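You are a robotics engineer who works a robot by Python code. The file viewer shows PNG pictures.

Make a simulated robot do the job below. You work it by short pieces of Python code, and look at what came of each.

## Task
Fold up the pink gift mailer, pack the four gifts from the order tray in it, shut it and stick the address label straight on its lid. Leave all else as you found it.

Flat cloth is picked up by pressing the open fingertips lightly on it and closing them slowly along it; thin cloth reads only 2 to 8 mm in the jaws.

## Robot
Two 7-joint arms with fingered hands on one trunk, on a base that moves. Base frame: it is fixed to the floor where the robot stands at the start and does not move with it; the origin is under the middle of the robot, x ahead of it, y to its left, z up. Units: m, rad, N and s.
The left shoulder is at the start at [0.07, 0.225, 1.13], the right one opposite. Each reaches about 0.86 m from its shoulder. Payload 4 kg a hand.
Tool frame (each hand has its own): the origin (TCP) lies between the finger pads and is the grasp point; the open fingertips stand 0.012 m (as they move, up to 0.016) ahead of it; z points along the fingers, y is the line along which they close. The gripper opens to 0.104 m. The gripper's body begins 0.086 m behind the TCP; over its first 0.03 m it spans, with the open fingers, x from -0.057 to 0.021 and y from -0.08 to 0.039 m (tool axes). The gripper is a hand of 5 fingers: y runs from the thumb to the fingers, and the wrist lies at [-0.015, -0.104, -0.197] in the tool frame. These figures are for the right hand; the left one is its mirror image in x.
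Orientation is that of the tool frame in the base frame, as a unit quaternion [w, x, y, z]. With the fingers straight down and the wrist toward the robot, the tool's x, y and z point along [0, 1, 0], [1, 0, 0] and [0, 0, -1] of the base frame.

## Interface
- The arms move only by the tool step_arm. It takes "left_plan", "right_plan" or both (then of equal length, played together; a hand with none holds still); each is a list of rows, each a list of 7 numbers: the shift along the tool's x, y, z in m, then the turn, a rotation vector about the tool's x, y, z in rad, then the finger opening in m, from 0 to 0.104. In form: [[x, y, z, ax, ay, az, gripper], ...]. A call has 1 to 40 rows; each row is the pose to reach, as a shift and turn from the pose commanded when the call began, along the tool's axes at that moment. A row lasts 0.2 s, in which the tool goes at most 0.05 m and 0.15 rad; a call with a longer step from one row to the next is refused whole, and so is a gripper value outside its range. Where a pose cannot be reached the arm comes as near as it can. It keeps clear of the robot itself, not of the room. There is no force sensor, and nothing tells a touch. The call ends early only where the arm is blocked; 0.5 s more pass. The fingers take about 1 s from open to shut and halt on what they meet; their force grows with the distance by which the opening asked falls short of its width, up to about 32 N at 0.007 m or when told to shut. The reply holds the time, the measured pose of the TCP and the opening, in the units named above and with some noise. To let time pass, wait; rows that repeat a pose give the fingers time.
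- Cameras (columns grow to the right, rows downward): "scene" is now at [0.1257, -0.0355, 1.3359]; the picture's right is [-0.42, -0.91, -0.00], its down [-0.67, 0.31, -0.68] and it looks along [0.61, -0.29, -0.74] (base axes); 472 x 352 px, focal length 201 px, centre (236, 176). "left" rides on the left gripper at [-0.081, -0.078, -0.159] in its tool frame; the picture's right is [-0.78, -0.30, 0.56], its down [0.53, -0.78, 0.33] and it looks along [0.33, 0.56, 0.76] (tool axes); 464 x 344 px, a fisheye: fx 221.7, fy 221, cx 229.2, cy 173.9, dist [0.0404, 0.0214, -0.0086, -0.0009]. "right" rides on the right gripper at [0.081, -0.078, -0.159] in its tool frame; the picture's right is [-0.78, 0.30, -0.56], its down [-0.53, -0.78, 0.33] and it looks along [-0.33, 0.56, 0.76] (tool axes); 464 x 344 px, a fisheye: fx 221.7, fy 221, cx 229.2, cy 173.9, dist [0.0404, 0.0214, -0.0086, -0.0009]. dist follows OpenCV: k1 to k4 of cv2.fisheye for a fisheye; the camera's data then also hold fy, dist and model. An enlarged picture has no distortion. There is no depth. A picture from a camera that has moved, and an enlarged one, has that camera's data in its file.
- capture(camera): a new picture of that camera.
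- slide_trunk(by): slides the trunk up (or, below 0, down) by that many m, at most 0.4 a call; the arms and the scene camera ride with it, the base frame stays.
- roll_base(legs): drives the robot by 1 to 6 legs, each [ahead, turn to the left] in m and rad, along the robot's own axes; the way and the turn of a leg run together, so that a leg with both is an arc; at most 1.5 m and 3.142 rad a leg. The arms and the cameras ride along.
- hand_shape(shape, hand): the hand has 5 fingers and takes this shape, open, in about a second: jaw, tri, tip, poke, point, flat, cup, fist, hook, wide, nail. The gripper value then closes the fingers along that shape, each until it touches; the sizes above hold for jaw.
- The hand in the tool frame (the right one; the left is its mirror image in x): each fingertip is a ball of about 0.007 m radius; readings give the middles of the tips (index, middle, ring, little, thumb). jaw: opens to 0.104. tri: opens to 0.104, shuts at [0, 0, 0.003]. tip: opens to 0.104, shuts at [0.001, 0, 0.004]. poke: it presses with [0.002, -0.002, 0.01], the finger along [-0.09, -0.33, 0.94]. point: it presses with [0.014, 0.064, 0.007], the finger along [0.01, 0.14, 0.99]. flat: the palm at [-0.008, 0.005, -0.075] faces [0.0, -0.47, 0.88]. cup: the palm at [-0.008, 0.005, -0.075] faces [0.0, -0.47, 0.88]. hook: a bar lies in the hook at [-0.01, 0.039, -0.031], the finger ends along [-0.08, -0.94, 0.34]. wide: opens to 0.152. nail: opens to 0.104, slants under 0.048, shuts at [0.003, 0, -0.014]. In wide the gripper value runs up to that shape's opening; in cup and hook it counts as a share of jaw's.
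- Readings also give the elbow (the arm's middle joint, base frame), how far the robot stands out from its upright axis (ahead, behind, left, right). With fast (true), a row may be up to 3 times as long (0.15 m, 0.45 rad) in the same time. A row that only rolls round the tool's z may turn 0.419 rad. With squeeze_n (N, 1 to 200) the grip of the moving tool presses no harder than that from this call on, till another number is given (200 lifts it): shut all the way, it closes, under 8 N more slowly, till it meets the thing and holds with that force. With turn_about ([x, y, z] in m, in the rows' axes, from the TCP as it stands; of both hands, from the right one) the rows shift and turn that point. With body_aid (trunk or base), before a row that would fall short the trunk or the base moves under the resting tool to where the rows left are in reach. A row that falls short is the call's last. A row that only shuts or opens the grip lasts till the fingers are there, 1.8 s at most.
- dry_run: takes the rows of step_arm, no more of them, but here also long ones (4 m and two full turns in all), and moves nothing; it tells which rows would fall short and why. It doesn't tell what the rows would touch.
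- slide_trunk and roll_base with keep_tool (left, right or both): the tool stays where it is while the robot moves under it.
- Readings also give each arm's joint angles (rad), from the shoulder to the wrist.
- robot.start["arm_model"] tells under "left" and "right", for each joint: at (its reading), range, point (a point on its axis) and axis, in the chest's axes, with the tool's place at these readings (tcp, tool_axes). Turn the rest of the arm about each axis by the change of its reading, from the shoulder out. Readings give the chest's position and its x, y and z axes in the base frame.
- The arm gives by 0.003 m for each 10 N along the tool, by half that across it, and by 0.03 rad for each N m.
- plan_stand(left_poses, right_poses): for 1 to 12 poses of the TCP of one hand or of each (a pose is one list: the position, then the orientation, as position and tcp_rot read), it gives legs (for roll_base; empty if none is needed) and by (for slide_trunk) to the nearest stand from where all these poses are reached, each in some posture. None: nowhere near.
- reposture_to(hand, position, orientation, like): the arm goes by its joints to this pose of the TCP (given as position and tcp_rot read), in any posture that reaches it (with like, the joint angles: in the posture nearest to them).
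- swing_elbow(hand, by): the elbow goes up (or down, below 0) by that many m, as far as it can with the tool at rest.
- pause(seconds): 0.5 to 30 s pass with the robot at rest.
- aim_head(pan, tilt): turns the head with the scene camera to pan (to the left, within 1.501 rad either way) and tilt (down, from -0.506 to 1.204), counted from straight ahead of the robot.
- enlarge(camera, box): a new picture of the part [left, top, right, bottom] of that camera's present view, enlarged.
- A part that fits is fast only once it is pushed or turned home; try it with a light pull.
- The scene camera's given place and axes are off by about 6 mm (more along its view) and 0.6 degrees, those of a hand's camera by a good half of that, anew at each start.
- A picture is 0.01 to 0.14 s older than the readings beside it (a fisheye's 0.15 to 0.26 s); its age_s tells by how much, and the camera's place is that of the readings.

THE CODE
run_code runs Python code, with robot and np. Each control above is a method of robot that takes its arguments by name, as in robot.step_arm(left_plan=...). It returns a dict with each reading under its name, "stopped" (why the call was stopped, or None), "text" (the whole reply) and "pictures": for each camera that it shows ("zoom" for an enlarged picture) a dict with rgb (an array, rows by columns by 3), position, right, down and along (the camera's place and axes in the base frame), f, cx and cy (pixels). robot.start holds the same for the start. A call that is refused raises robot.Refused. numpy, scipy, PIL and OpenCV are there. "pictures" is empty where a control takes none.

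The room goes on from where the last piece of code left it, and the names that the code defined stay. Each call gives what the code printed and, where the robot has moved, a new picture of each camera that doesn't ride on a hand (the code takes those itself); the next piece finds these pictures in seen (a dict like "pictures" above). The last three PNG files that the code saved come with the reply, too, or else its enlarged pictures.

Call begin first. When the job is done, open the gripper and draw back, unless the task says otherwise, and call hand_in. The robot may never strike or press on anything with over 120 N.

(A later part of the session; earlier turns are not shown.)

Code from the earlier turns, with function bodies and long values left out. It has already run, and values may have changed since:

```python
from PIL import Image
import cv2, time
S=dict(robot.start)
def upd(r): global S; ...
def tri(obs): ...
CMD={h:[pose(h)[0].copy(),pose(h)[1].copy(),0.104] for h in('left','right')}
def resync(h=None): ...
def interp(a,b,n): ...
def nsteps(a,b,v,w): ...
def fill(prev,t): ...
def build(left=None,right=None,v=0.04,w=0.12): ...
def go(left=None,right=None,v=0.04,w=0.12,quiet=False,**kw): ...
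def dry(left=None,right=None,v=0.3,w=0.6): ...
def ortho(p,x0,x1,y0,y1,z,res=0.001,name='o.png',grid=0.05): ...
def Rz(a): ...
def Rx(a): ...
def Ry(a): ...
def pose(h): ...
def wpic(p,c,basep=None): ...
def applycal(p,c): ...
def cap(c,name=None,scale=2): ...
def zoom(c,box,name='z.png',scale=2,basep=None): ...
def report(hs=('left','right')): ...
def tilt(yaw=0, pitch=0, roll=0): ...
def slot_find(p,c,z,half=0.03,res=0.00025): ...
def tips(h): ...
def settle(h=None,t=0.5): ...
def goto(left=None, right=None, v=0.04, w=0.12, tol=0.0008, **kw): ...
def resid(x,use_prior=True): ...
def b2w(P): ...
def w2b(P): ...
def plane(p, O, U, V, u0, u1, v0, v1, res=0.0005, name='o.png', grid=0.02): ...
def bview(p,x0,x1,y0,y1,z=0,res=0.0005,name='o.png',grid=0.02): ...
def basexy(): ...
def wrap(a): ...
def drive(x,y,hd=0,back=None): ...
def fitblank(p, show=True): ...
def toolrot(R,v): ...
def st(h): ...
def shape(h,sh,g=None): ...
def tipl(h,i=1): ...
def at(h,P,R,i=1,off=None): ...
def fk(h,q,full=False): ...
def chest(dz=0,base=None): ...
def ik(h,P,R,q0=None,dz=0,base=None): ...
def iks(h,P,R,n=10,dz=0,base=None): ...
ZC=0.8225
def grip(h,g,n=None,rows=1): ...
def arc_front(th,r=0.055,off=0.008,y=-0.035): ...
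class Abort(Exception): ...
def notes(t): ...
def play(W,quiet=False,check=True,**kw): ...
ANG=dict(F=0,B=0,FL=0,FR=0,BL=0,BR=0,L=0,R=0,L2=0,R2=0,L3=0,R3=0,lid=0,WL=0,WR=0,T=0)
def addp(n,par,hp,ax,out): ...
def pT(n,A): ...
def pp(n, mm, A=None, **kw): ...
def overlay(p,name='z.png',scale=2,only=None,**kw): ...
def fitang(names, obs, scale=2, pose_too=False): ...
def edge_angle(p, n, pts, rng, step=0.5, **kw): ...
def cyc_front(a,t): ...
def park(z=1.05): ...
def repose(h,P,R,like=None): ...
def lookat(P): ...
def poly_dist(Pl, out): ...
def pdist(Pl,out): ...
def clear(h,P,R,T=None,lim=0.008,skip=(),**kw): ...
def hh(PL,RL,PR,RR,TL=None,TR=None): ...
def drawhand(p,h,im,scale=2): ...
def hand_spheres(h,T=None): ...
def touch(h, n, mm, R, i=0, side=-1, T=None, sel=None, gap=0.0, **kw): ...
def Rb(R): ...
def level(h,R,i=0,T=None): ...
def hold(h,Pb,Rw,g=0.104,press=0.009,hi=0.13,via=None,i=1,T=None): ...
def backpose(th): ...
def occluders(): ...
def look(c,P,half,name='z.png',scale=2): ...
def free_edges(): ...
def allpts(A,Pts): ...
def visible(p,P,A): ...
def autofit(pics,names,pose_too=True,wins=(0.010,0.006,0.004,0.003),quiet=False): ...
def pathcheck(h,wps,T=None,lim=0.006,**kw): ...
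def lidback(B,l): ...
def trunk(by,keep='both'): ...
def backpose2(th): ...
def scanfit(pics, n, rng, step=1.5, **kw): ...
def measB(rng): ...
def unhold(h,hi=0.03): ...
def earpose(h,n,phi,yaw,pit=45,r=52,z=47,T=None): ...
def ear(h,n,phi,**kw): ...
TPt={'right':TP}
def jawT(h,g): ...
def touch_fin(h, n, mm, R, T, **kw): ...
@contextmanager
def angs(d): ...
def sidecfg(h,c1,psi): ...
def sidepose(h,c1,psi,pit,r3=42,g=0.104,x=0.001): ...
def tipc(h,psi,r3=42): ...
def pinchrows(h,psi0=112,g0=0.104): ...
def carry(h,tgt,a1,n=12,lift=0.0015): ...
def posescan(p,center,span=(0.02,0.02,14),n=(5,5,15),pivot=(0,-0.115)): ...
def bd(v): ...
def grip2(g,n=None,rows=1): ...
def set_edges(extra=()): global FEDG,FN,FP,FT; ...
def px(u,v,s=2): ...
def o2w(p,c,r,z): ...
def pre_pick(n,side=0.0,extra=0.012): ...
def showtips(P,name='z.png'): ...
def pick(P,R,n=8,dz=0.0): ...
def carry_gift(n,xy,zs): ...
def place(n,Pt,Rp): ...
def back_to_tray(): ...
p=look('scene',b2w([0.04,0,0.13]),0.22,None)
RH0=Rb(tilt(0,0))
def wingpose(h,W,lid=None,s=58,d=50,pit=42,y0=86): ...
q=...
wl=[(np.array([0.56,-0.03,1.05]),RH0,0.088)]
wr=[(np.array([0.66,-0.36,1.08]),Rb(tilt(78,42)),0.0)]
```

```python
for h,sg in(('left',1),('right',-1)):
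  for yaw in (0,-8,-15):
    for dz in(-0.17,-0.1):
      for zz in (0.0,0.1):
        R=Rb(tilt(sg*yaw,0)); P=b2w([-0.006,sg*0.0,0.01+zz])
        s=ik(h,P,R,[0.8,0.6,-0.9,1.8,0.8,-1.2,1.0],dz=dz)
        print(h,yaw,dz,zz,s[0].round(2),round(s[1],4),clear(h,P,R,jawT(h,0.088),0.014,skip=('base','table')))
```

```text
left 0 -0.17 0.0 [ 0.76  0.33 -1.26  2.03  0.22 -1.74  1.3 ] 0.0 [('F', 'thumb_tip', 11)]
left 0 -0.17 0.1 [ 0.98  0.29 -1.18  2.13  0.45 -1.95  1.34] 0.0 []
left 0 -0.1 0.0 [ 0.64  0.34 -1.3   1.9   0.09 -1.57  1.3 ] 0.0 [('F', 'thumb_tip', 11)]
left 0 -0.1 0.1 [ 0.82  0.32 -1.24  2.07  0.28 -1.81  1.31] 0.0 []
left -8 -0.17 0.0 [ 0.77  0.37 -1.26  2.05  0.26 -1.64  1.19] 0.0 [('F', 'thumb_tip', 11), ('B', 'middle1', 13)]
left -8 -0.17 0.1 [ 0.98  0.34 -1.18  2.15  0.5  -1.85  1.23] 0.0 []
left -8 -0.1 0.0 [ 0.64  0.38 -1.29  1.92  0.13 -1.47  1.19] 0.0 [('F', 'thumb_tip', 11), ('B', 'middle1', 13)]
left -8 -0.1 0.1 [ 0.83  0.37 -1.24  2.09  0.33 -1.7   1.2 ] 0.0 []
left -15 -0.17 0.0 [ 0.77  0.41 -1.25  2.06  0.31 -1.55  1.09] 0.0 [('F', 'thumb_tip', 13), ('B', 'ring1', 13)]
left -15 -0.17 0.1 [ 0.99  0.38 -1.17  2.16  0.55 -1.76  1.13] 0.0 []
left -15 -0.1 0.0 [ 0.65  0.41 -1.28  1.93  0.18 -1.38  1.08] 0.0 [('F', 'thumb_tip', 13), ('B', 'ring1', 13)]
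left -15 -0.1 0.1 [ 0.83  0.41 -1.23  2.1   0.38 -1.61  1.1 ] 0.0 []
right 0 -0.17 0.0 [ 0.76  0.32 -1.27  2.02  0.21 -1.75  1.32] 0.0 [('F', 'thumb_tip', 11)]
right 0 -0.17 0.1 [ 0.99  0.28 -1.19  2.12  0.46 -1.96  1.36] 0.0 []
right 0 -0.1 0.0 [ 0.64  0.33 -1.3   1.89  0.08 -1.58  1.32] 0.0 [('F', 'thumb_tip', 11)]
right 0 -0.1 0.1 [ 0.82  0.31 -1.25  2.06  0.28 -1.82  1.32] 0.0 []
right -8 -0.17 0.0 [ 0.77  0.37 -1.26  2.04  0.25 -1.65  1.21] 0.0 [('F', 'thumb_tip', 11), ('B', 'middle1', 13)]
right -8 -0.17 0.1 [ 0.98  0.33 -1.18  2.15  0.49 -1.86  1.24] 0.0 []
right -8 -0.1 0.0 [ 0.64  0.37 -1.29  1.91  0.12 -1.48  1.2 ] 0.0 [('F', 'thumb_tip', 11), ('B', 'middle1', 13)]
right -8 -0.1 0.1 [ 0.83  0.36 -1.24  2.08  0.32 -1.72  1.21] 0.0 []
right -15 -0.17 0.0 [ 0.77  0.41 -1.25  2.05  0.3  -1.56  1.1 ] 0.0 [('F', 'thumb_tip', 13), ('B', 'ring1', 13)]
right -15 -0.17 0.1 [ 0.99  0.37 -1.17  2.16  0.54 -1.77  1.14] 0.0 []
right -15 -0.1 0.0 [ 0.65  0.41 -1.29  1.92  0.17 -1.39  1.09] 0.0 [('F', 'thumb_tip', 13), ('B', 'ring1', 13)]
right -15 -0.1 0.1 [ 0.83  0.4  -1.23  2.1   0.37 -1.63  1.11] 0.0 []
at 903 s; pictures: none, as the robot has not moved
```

```python
q=None
for W in (-20,0,40,80,107):
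    P,R,c=wingpose('right',W,pit=45,y0=84); s=ik('right',P,R,q,dz=-0.11); q=s[0]; print(W,P.round(3),c,s[0].round(2),round(s[1],4),round(s[2],3))
wl=[(np.array([0.575,-0.04,1.05]),Rb(tilt(-28,5)),0.088)]
wr=[(np.array([0.66,-0.36,1.08]),Rb(tilt(75,45)),0.0)]
for h,w in(('left',wl),('right',wr)):
    print(ik(h,w[0][0],w[0][1])[0]); pathcheck(h,w,lim=0.02)
goto(left=wl,right=wr)
trunk(-0.11,None); resync(); report()
print(S['right_fingertips'])
```

```text
-20 [ 0.717 -0.259  0.908] [('WR', 'index2', -9)] [ 0.58  0.47 -0.22  0.99  1.95 -1.55 -1.6 ] 0.0 0.0
0 [ 0.701 -0.264  0.909] [('WR', 'index2', -4)] [ 0.51  0.5  -0.19  1.08  1.96 -1.54 -1.58] 0.0 0.0
40 [ 0.667 -0.257  0.912] [('WR', 'index_tip', 0)] [ 0.38  0.54 -0.15  1.27  1.98 -1.49 -1.52] 0.0 0.0
80 [ 0.642 -0.231  0.913] [('WR', 'index_tip', 0)] [ 0.22  0.53 -0.11  1.5   1.95 -1.33 -1.43] 0.0 0.0
107 [ 0.639 -0.208  0.913] [('WR', 'index_tip', 0)] [ 0.19  0.5  -0.13  1.57  1.91 -1.26 -1.39] 0.0 0.0
[ 1.1552  0.629  -1.5708  2.2747  0.4753 -1.3124  1.2235]
path 19 rows; clear
[ 0.2964  0.7087  0.043   1.345   2.0831 -1.5034 -1.411 ]
path 15 rows; clear
left pos [ 0.5756 -0.0401  1.0505] err [ 0.0006 -0.0001  0.0005] rot err 0.004 gap 0.0882 elbow [0.48 0.35 1.25] q [ 1.22  0.63 -1.64  2.27  0.49 -1.28  1.27]
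right pos [ 0.6586 -0.3581  1.0798] err [-0.0014  0.0019 -0.0002] rot err 0.005 gap 0.0959 elbow [ 0.31 -0.56  1.19] q [ 0.4   1.02 -0.48  1.34  2.55 -1.25 -1.66]
None [] [0.1241, -0.1078, 1.2398]
left pos [ 0.575  -0.0391  0.9412] err [-0.      0.0009 -0.1088] rot err 0.004 gap 0.0882 elbow [0.49 0.34 1.14] q [ 1.22  0.63 -1.63  2.27  0.49 -1.29  1.27]
right pos [ 0.6595 -0.3584  0.9718] err [-0.0005  0.0016 -0.1082] rot err 0.007 gap 0.0959 elbow [ 0.31 -0.56  1.08] q [ 0.4   1.02 -0.48  1.34  2.54 -1.25 -1.66]
left pos [ 0.575  -0.0391  0.9412] err [0. 0. 0.] rot err 0.0 gap 0.0882 elbow [0.49 0.34 1.14] q [ 1.22  0.63 -1.63  2.27  0.49 -1.29  1.27]
right pos [ 0.6595 -0.3584  0.9718] err [0. 0. 0.] rot err 0.0 gap 0.0959 elbow [ 0.31 -0.56  1.08] q [ 0.4   1.02 -0.48  1.34  2.54 -1.25 -1.66]
[[0.0143, 0.0634, 0.0001], [-0.0099, -0.0073, -0.0573], [-0.0254, -0.0108, -0.0631], [-0.0374, -0.0089, -0.0672], [0.0167, 0.0312, -0.0277]]
at 909 s; pictures: scene
```

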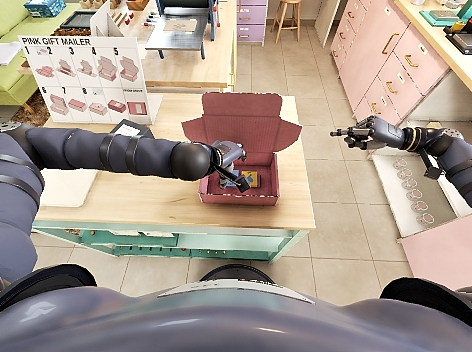

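```python
print(CMD['left'][2],CMD['right'][2])
RHL=Rb(tilt(-14,0)); TL=jawT('left',0.088)
Rl=level('left',RHL,1,TL); P=b2w([-0.002,0.012,0.007]); P[2]-=(TL@Rl.T)[:,2].min()
print((w2b(P+TL@Rl.T)*1000).round(1), clear('left',P,Rl,TL,0.016,skip=('base','table')))
goto(left=(P+[0,0,0.075],Rl,0.088))
goto(left=(P+[0,0,0.04],Rl,0.088),v=0.02)
print((w2b(tips('left'))*1000).round(1))
p=look('left',b2w([0,0,0.03]),0.12,None); overlay(p,'z.png')
```

```text
0.088 0.0
[[ 46.3  -6.2   7.5]
 [ 50.4  10.3   7. ]
 [ 54.9  26.7  11. ]
 [ 57.8  41.4  29. ]
 [-51.6  24.4   7. ]] [('B', 'ring1', 10), ('lid', 'middle1', 14)]
left pos [ 0.6041 -0.0473  0.9089] err [0.0008 0.0019 0.0012] rot err 0.008 gap 0.0882 elbow [0.5  0.31 1.12] q [ 1.15  0.5  -1.61  2.1   0.48 -1.42  1.41]
left pos [ 0.6038 -0.0493  0.8715] err [ 0.0004 -0.0002 -0.0012] rot err 0.005 gap 0.0882 elbow [0.49 0.3  1.1 ] q [ 1.1   0.49 -1.66  2.03  0.41 -1.36  1.43]
[[ 46.8  -6.3  46.4]
 [ 49.8   9.7  45.2]
 [ 55.7  25.5  48.3]
 [ 56.8  41.4  65.6]
 [-52.5  24.5  44.8]]
at 912 s; pictures: scene, z.png
```

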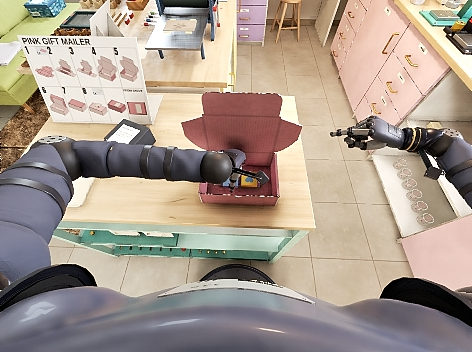

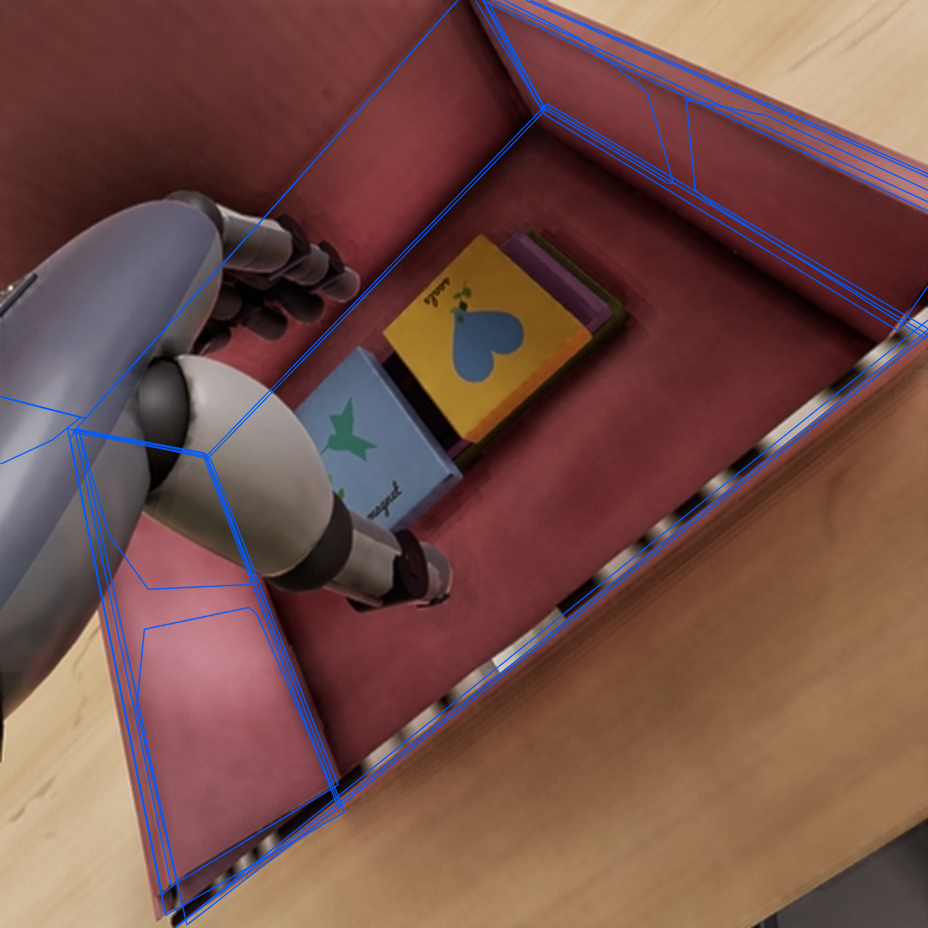

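```python
goto(left=(P+[0,0,0.008],Rl,0.088),v=0.015)
low=tips('left')[:,2].min()-0.007-ZC; print(low)
go(left=(CMD['left'][0]-[0,0,low+0.011],),v=0.006,quiet=True); st('left'); print((w2b(tips('left'))*1000).round(1))
WP=lambda h,W,**k: wingpose(h,W,**{'pit':45,'y0':84,**k})
P0,R0,c=WP('right',-25)
wr=[(P0+[0.005,-0.06,0.02],R0,0.0),(P0+[0.003,0,0],R0,0.0)]
pathcheck('right',wr,TPt['right'],lim=0.006)
goto(right=wr,v=0.03)
print((w2b(tips('right'))*1000).round(1))
p=look('scene',b2w([0.04,-0.03,0.13]),0.22,None); overlay(p,'z.png'); cap('right','r.png')
```

```text
left pos [ 0.6014 -0.0487  0.8394] err [-0.0019  0.0005 -0.0013] rot err 0.008 gap 0.0882 elbow [0.48 0.3  1.09] q [ 1.05  0.48 -1.7   1.98  0.33 -1.31  1.45]
0.005497945091763823
left cmd [ 0.6034 -0.0492  0.8242] err [ 0.8763 -0.3273  8.8568] rot [-0.005  0.001  0.002] tipz [ 1.3  1.5  3.4 20.8  0.7]
[[ 47.3  -6.5   8.3]
 [ 50.3  11.1   8.5]
 [ 56.2  25.3  10.4]
 [ 57.1  41.2  27.8]
 [-53.   25.2   7.7]]
path 12 rows; clear
right pos [ 0.7238 -0.2557  0.9079] err [-0.0005  0.0007  0.0002] rot err 0.005 gap 0.0959 elbow [ 0.41 -0.47  1.04] q [ 0.7   0.63 -0.66  0.93  2.33 -1.38 -1.73]
[[ 110.7 -147.3  130.1]
 [ 125.  -240.   120.8]
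 [ 139.7 -248.2  122.5]
 [ 151.4 -251.   126.7]
 [ 103.8 -189.2  127. ]]
at 918 s; pictures: scene, z.png, r.png
```

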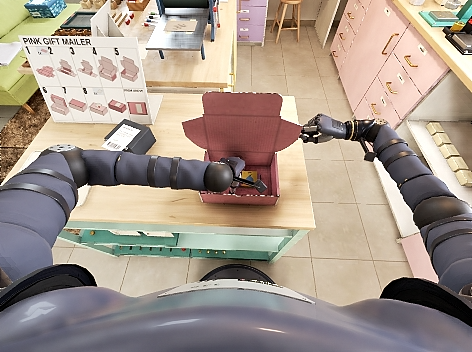

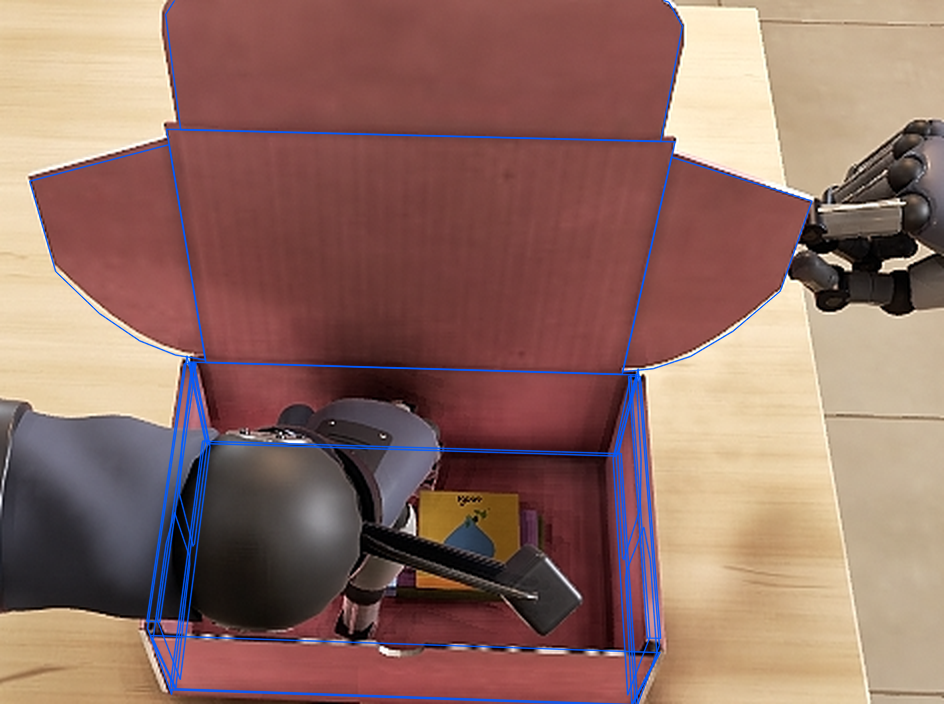

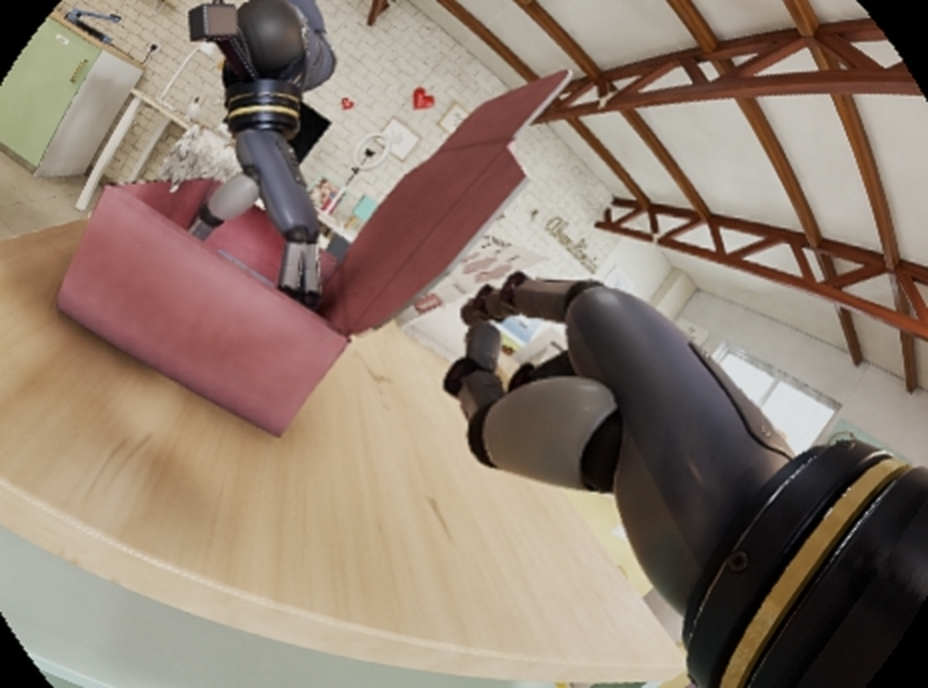

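```python
def wsweep(h,Ws,lids=None,v=0.01,**k):
    wps=[(*WP(h,W,lid=(None if lids is None else lids[i]),**k)[:2],0.0) for i,W in enumerate(Ws)]
    go(**{h:wps},v=v,w=0.06,quiet=True); st(h)
wsweep('right',[-10,0,15,30,45,55])
p=look('scene',b2w([0.04,-0.03,0.13]),0.22,None); pr=look('right',b2w([0.05,-0.1,0.13]),0.16,None)
print(scanfit([p,pr],'lid',(-10,30)),scanfit([p,pr],'WR',(0,80)))
autofit([p,pr],['lid','WR'],pose_too=False); overlay(p,'z.png'); overlay(pr,'r.png')
```

```text
right cmd [ 0.6553 -0.2494  0.9123] err [ 0.7039 -0.4508  0.5037] rot [-0.008 -0.006  0.005] tipz [126.2 118.3 119.9 124.1 125. ]
12.5 33.0
{'lid': 13.2, 'WR': 32.1} [ 0.6052 -0.0612] -0.51 n 293 med 0.75
at 921 s; pictures: scene, z.png, r.png
```

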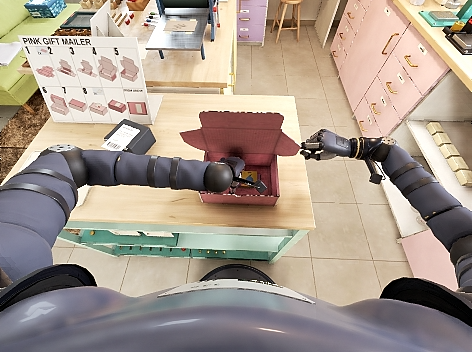

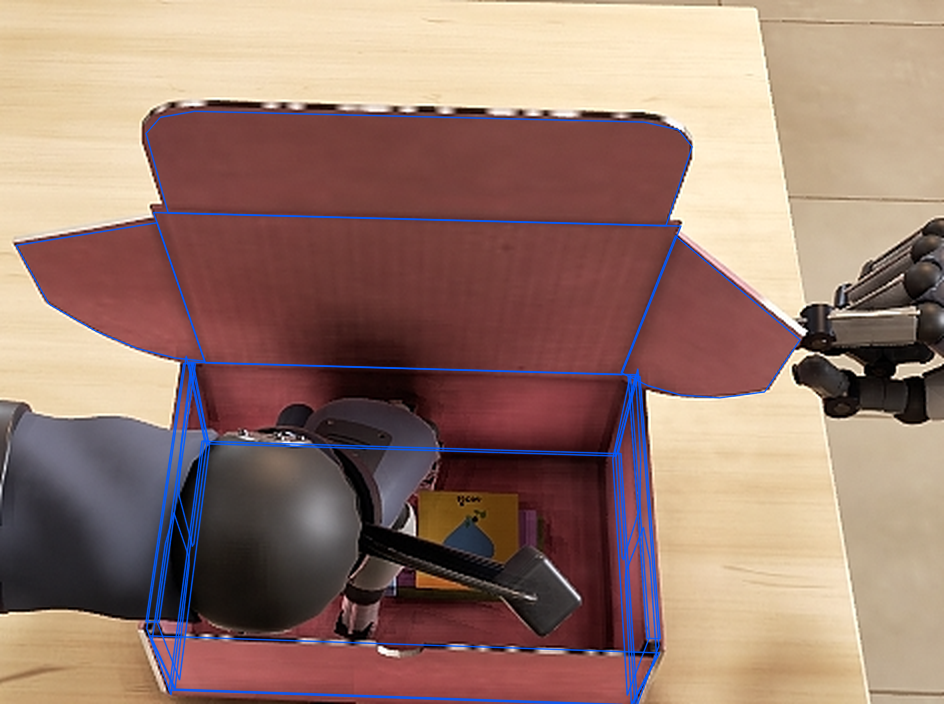

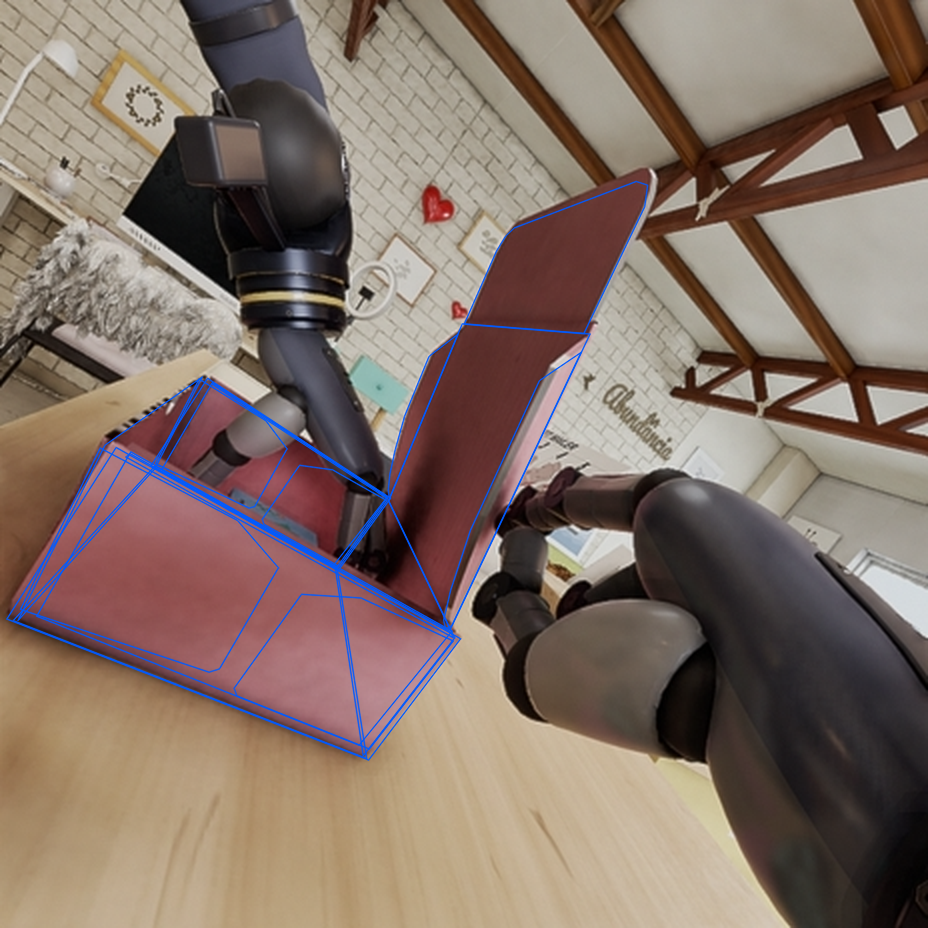

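```python
wsweep('right',[45,60,75,90],[13,12,10,8])
p=look('scene',b2w([0.04,-0.03,0.13]),0.22,None); pr=look('right',b2w([0.05,-0.1,0.13]),0.16,None)
ANG['WR']=85
print(scanfit([p,pr],'lid',(-10,30)),scanfit([p,pr],'WR',(50,120)))
autofit([p,pr],['lid','WR'],pose_too=False); overlay(p,'z.png'); overlay(pr,'r.png')
```

```text
right cmd [ 0.6268 -0.2224  0.9024] err [-1.805   0.5495  1.8422] rot [-0.009 -0.001  0.001] tipz [117.6 109.7 111.2 115.4 116.4]
9.5 92.0
{'lid': 8.5, 'WR': 92.0} [ 0.6052 -0.0612] -0.51 n 261 med 0.9
at 923 s; pictures: scene, z.png, r.png
```

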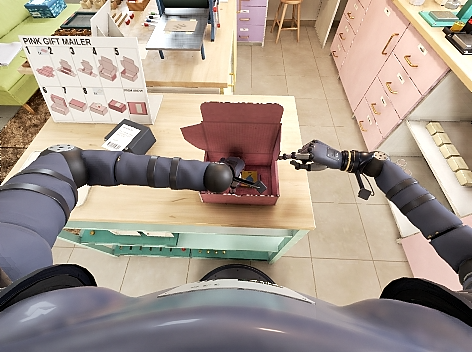

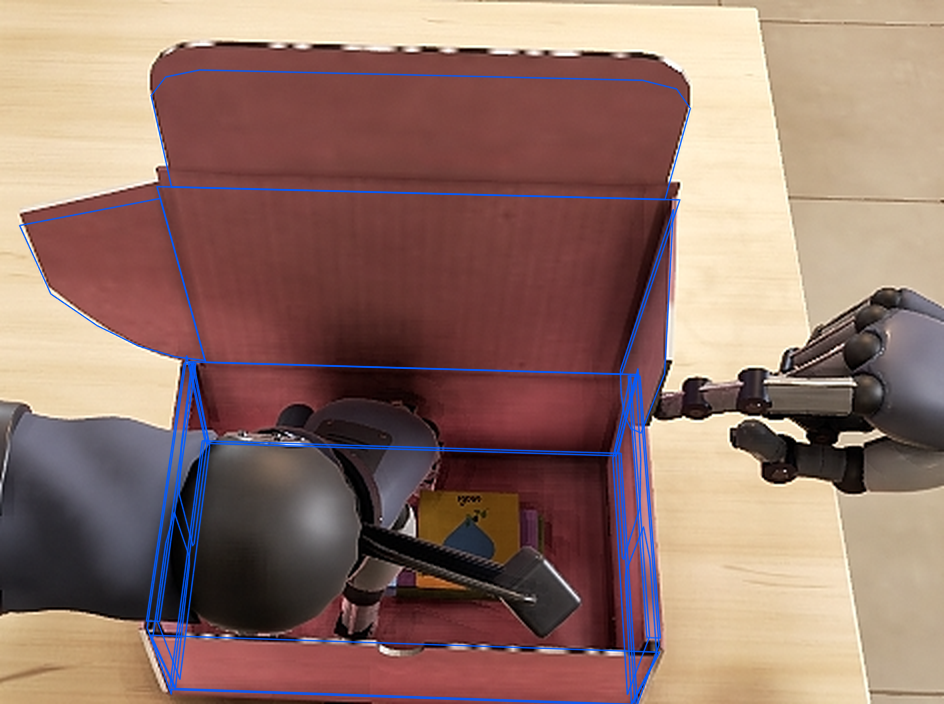

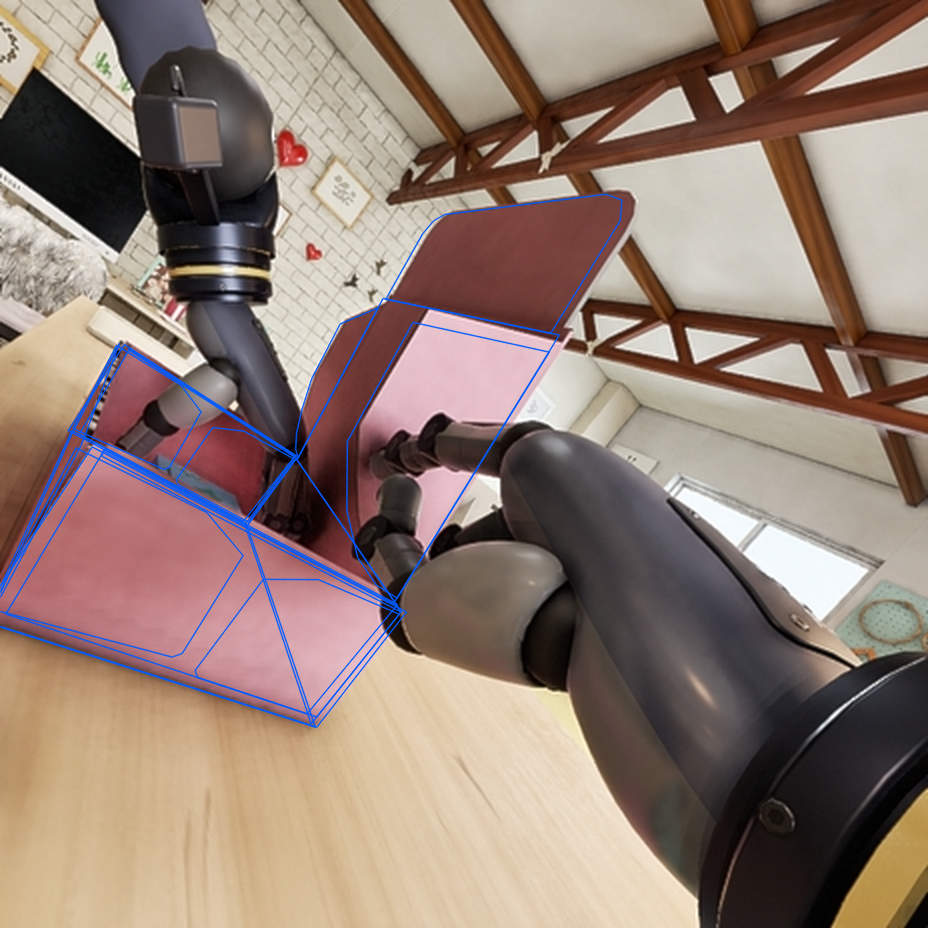

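```python
ANG['lid']=5
wsweep('right',[98,108],[4,3],s=62,d=49)
upd(robot.pause(seconds=5))
def meas(hs,names,rngs,cen=(0.04,-0.03,0.13)):
    ps=[look('scene',b2w(cen),0.22,None)]+[look(h,b2w([0.05,-0.08 if h=='right' else 0.08,0.13]),0.17,None) for h in hs]
    for it in range(2):
        for n,rg in zip(names,rngs): scanfit(ps,n,rg,step=1.0)
    print({n:ANG[n] for n in names})
    autofit(ps,names,pose_too=False,wins=(0.005,0.003))
    for p_,nm in zip(ps,['z.png','r.png','l.png']): overlay(p_,nm)
    return ps
ps=meas(['right'],['lid','WR'],[(-8,15),(90,120)])
```

```text
right cmd [ 0.6322 -0.2069  0.9112] err [-2.3181 -1.3837  1.1723] rot [-0.009  0.005 -0.001] tipz [125.1 117.8 119.3 123.5 124.6]
{'lid': 1.0, 'WR': 104.0}
{'lid': 0.7, 'WR': 105.4} [ 0.6052 -0.0612] -0.51 n 247 med 1.05
at 929 s; pictures: scene, z.png, r.png
```

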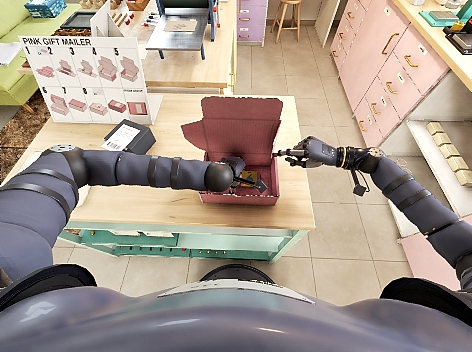

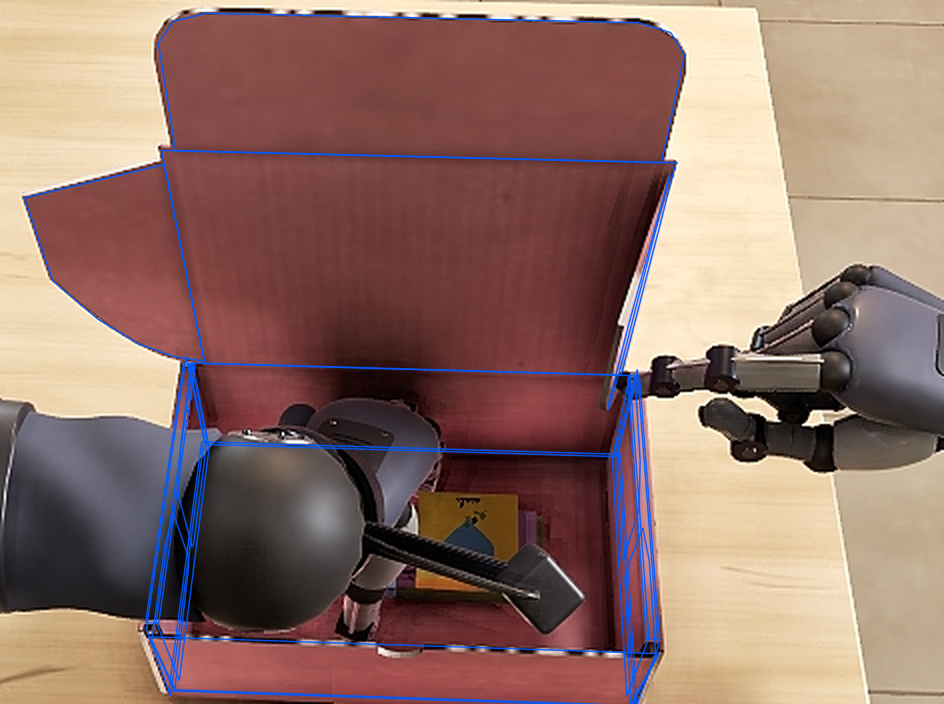

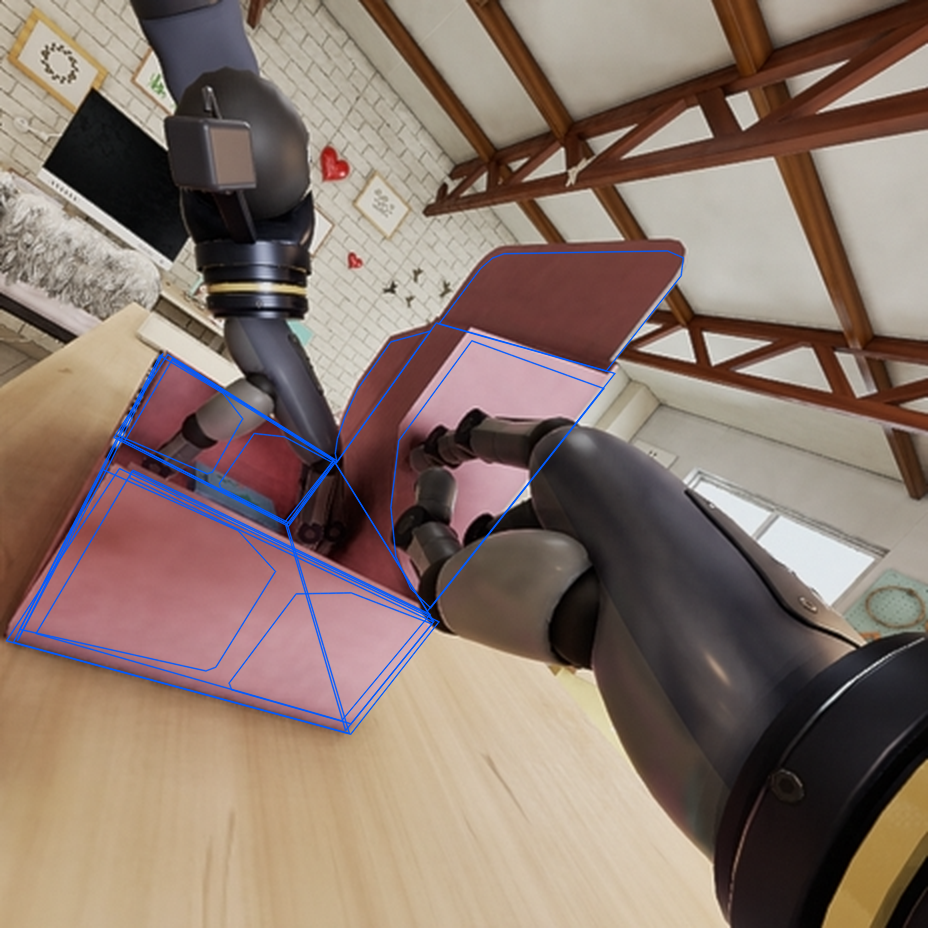

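```python
go(right=(CMD['right'][0]+bd([0,-0.045,0]),),v=0.01,quiet=True)
upd(robot.pause(seconds=2))
ps=meas(['right'],['lid','WR'],[(-8,15),(55,105)])
```

```text
{'lid': 1.0, 'WR': 83.0}
{'lid': 1.2, 'WR': 82.3} [ 0.6052 -0.0612] -0.51 n 275 med 1.12
at 933 s; pictures: scene, z.png, r.png
```

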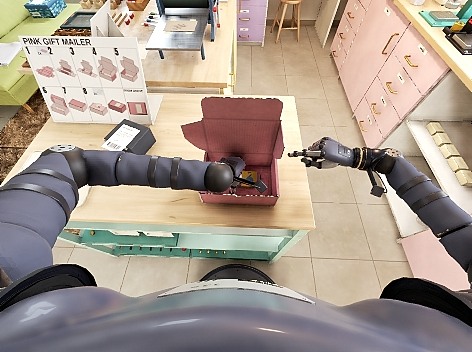

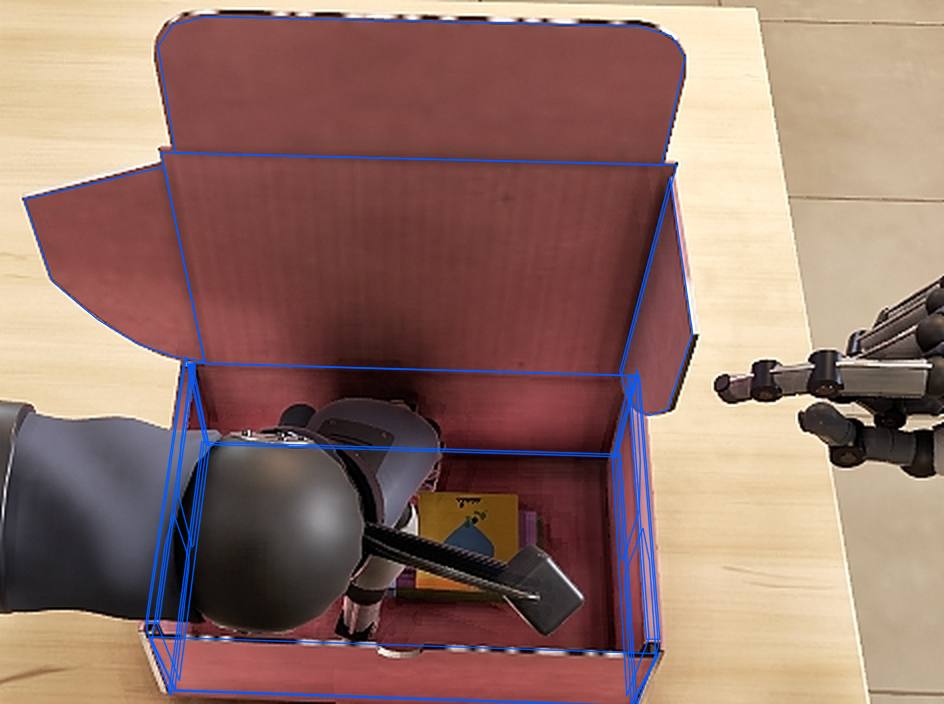

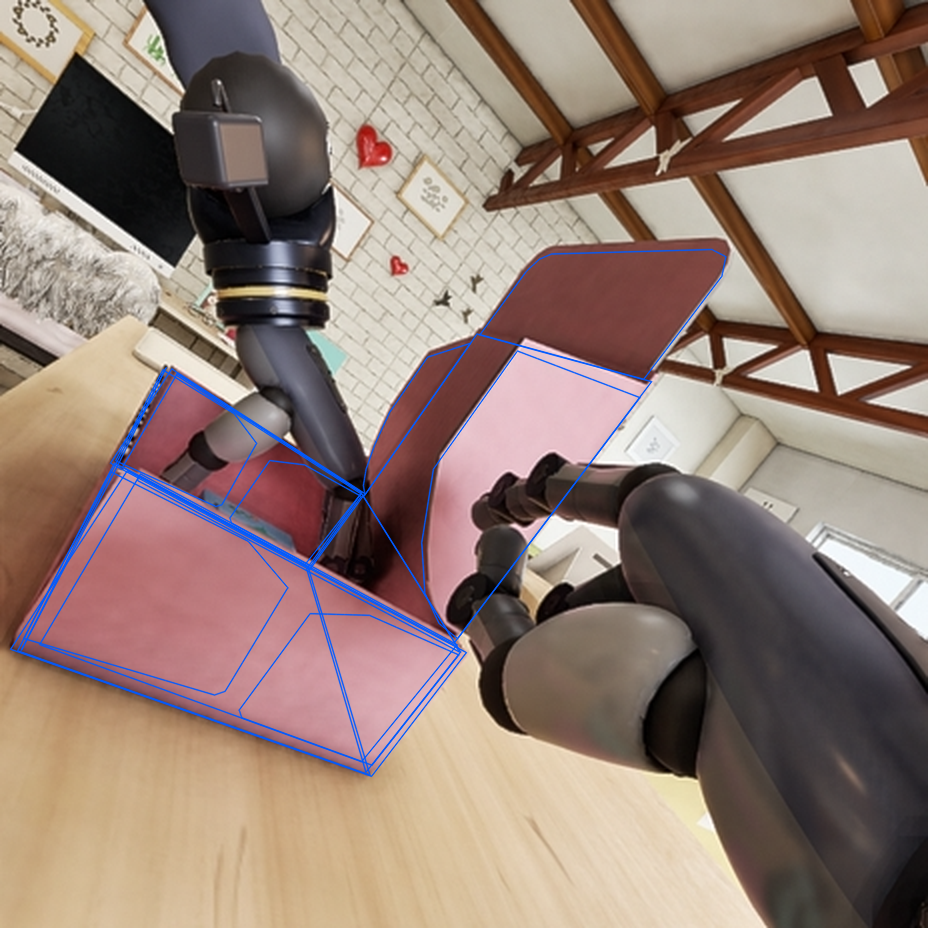

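```python
wsweep('right',[85,100,111],[1,1,1],s=62,d=49)
upd(robot.pause(seconds=4))
go(right=(CMD['right'][0]+bd([0,-0.048,0]),),v=0.012,quiet=True)
upd(robot.pause(seconds=2))
ps=meas(['right'],['lid','WR'],[(-8,15),(55,105)])
```

```text
right cmd [ 0.6348 -0.2043  0.913 ] err [-1.5912 -0.0281  0.4768] rot [-0.01  -0.004 -0.   ] tipz [127.7 118.9 120.6 124.8 125.6]
{'lid': 2.0, 'WR': 86.0}
{'lid': 2.2, 'WR': 88.1} [ 0.6052 -0.0612] -0.51 n 298 med 0.79
at 943 s; pictures: scene, z.png, r.png
```

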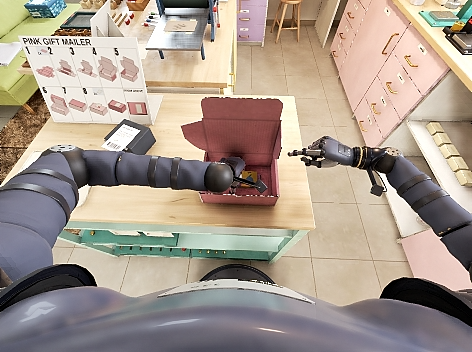

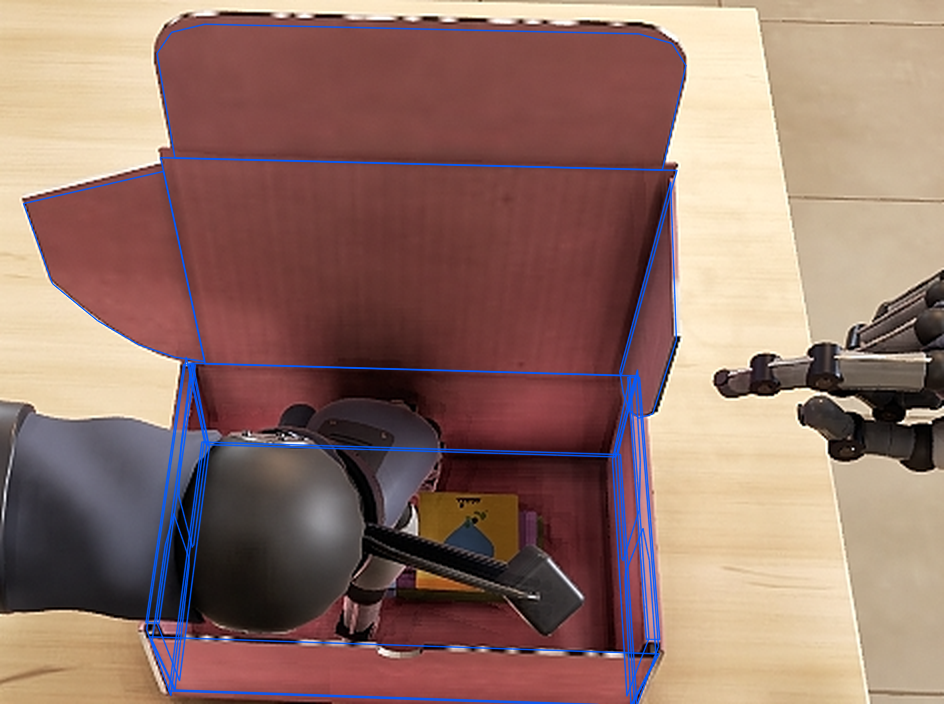

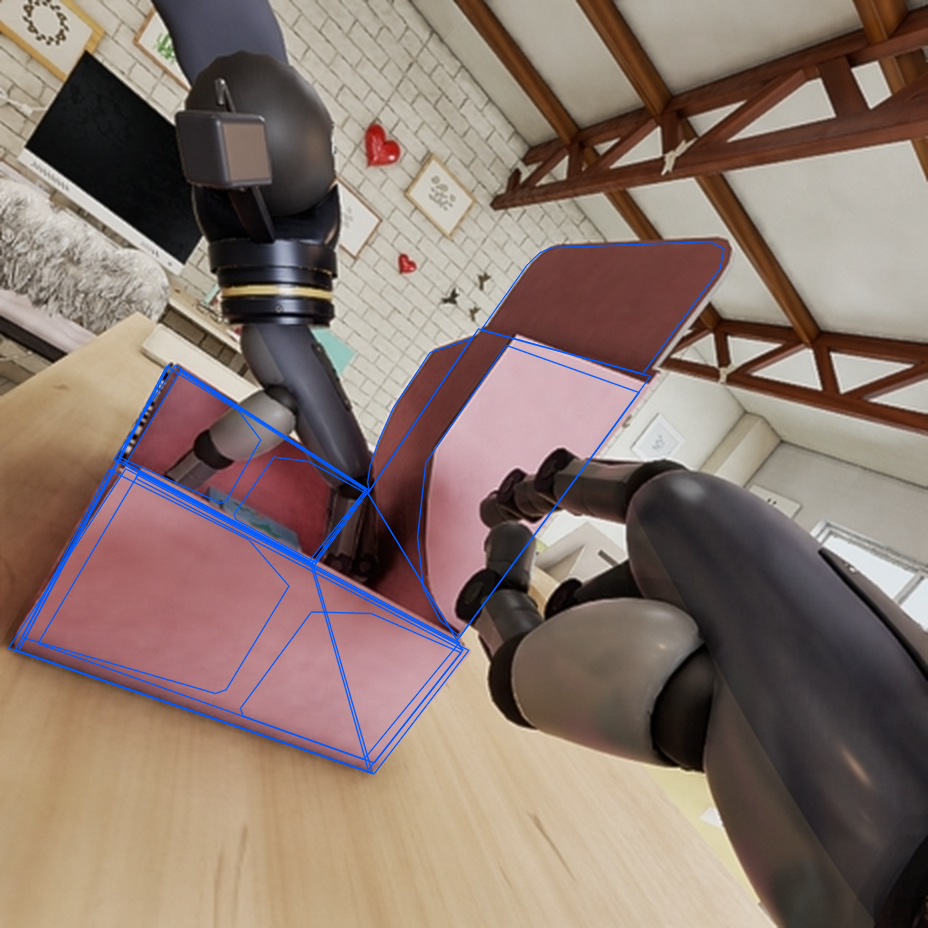

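```python
ANG['lid']=0.5; ANG['WR']=87
Pc,Rc=pose('left')
go(left=(np.r_[CMD['left'][0][:2],Pc[2]+0.006],),v=0.006,quiet=True); resync('left')
go(left=(CMD['left'][0]+[0,0,0.045],),v=0.015,quiet=True)
wl=[(CMD['left'][0]+[-0.01,0,0.075],Rb(tilt(-24,3)),0.088),(np.array([0.58,0.12,1.03]),Rb(tilt(-30,15)),0.088),(np.array([0.66,0.24,1.04]),Rb(tilt(-50,25)),0.088)]
pathcheck('left',wl,lim=0.008)
goto(left=wl,v=0.03)
DC=np.array([0.78,0.35,0.89])
pl=look('left',DC,0.12,'l.png'); psn=look('scene',DC,0.12,'z.png')
for W in (-25,0,50,110):
    P,R,c=WP('left',W); C,r,nm=hand_spheres('left',TPt['left']); Cw=C@R.T+P
    print(W,P.round(3),[(n,(Cw[i]).round(3),r[i]) for i,n in enumerate(nm) if n in('camera','wrist')][:3], (Cw[:,2]-r).min().round(3), nm[(Cw[:,2]-r).argmin()],Cw[(Cw[:,2]-r).argmin()].round(3))
```

```text
path 29 rows; clear
left pos [0.6592 0.2394 1.0405] err [-0.0008 -0.0006  0.0005] rot err 0.003 gap 0.0878 elbow [0.27 0.49 1.23] q [ 1.26  1.48 -1.45  1.89  2.37 -0.55 -1.03]
-25 [0.72  0.132 0.91 ] [('wrist', array([0.715, 0.346, 0.976]), np.float64(0.048)), ('wrist', array([0.718, 0.307, 0.971]), np.float64(0.036)), ('camera', array([0.618, 0.302, 0.969]), np.float64(0.022))] 0.919 flange [0.721 0.275 0.935]
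0 [0.7   0.141 0.91 ] [('wrist', array([0.694, 0.354, 0.976]), np.float64(0.048)), ('wrist', array([0.698, 0.315, 0.971]), np.float64(0.036)), ('camera', array([0.598, 0.31 , 0.968]), np.float64(0.022))] 0.919 flange [0.701 0.284 0.935]
50 [0.658 0.129 0.909] [('wrist', array([0.648, 0.343, 0.975]), np.float64(0.048)), ('wrist', array([0.652, 0.304, 0.97 ]), np.float64(0.036)), ('camera', array([0.552, 0.297, 0.968]), np.float64(0.022))] 0.919 flange [0.656 0.272 0.935]
110 [0.637 0.082 0.909] [('wrist', array([0.609, 0.294, 0.975]), np.float64(0.048)), ('wrist', array([0.617, 0.256, 0.97 ]), np.float64(0.036)), ('camera', array([0.518, 0.241, 0.968]), np.float64(0.022))] 0.918 flange [0.623 0.225 0.934]
at 949 s; pictures: scene, l.png, z.png
```

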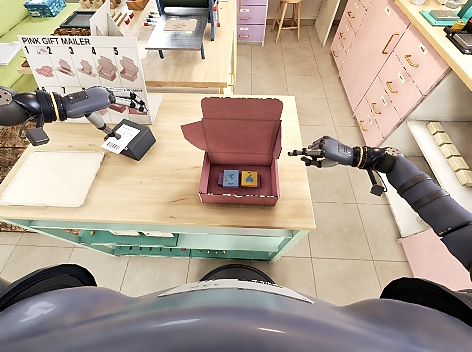

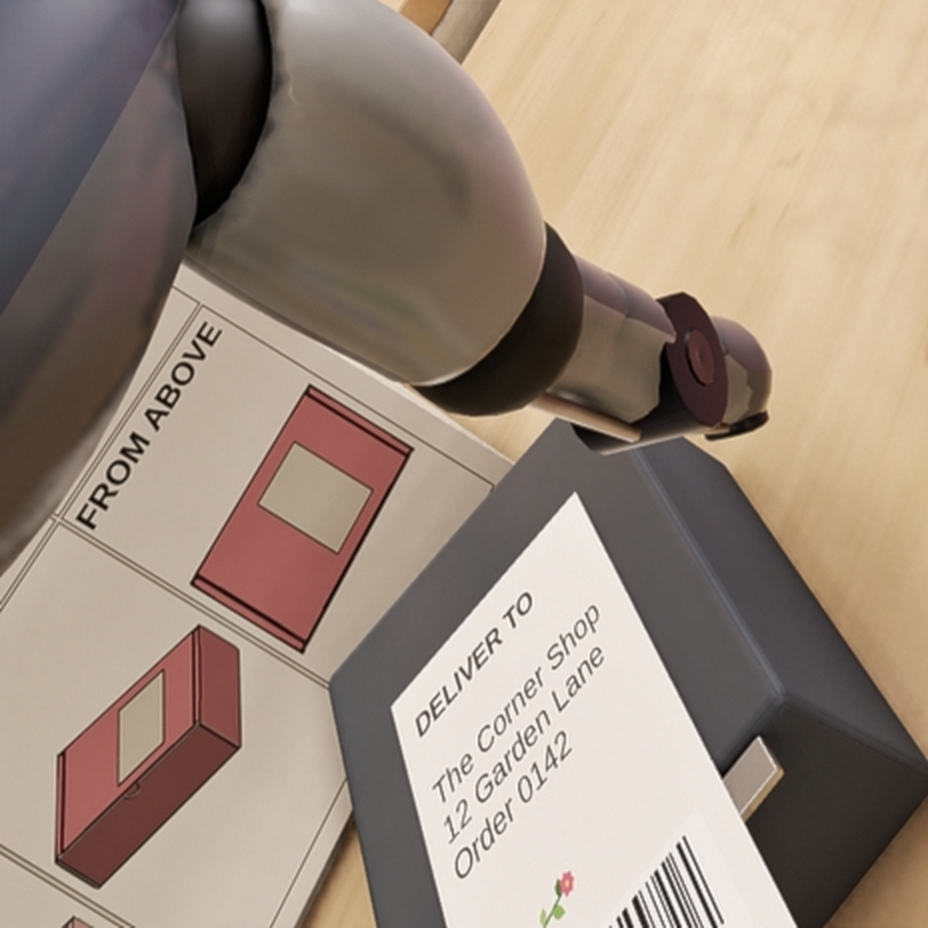

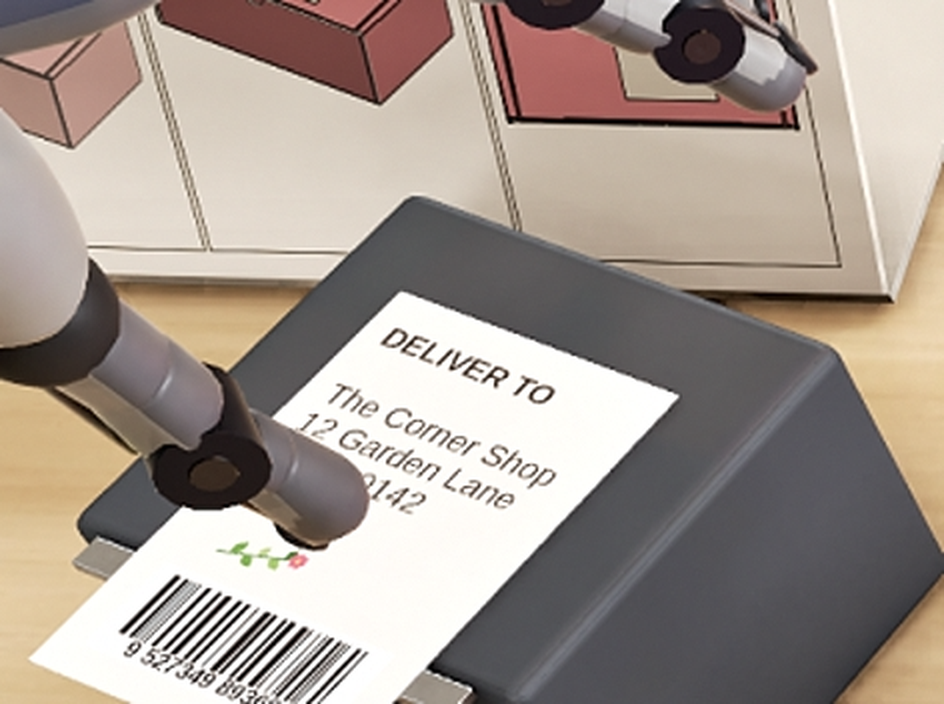

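```python
for a,b in(((391,707),(402,292)),((577,491),(679,396)),((332,680),(412,198)),((778,697),(515,700))):
    print(tri([(pl,*px(*a)),(psn,*px(*b))]))
src=np.float32([(192,583),(310,385),(413,449),(303,653)]); dst=np.float32([(0,0),(236,0),(236,152),(0,152)])
H=cv2.getPerspectiveTransform(src,dst)
print(cv2.perspectiveTransform(np.float32([[(258,504),(296,444),(374,491),(336,554)]]),H).round(1))
im=np.array(Image.open('l.png')); M=np.array([[3,0,60],[0,3,60],[0,0,1.]])@H
Image.fromarray(cv2.warpPerspective(im,M,(828,576),flags=cv2.INTER_CUBIC)).save('o.png')
```

```text
(array([0.8055, 0.3756, 0.8875]), [0.0016, 0.0016])
(array([0.7725, 0.3024, 0.8907]), [0.001, 0.001])
(array([0.8348, 0.3829, 0.8874]), [0.0017, 0.0017])
(array([0.6912, 0.3153, 0.8873]), [0.0007, 0.0007])
[[[ 99.9  19.5]
  [173.6  22.4]
  [175.1 134.3]
  [ 98.9 130.5]]]
at 949 s; pictures: o.png
```

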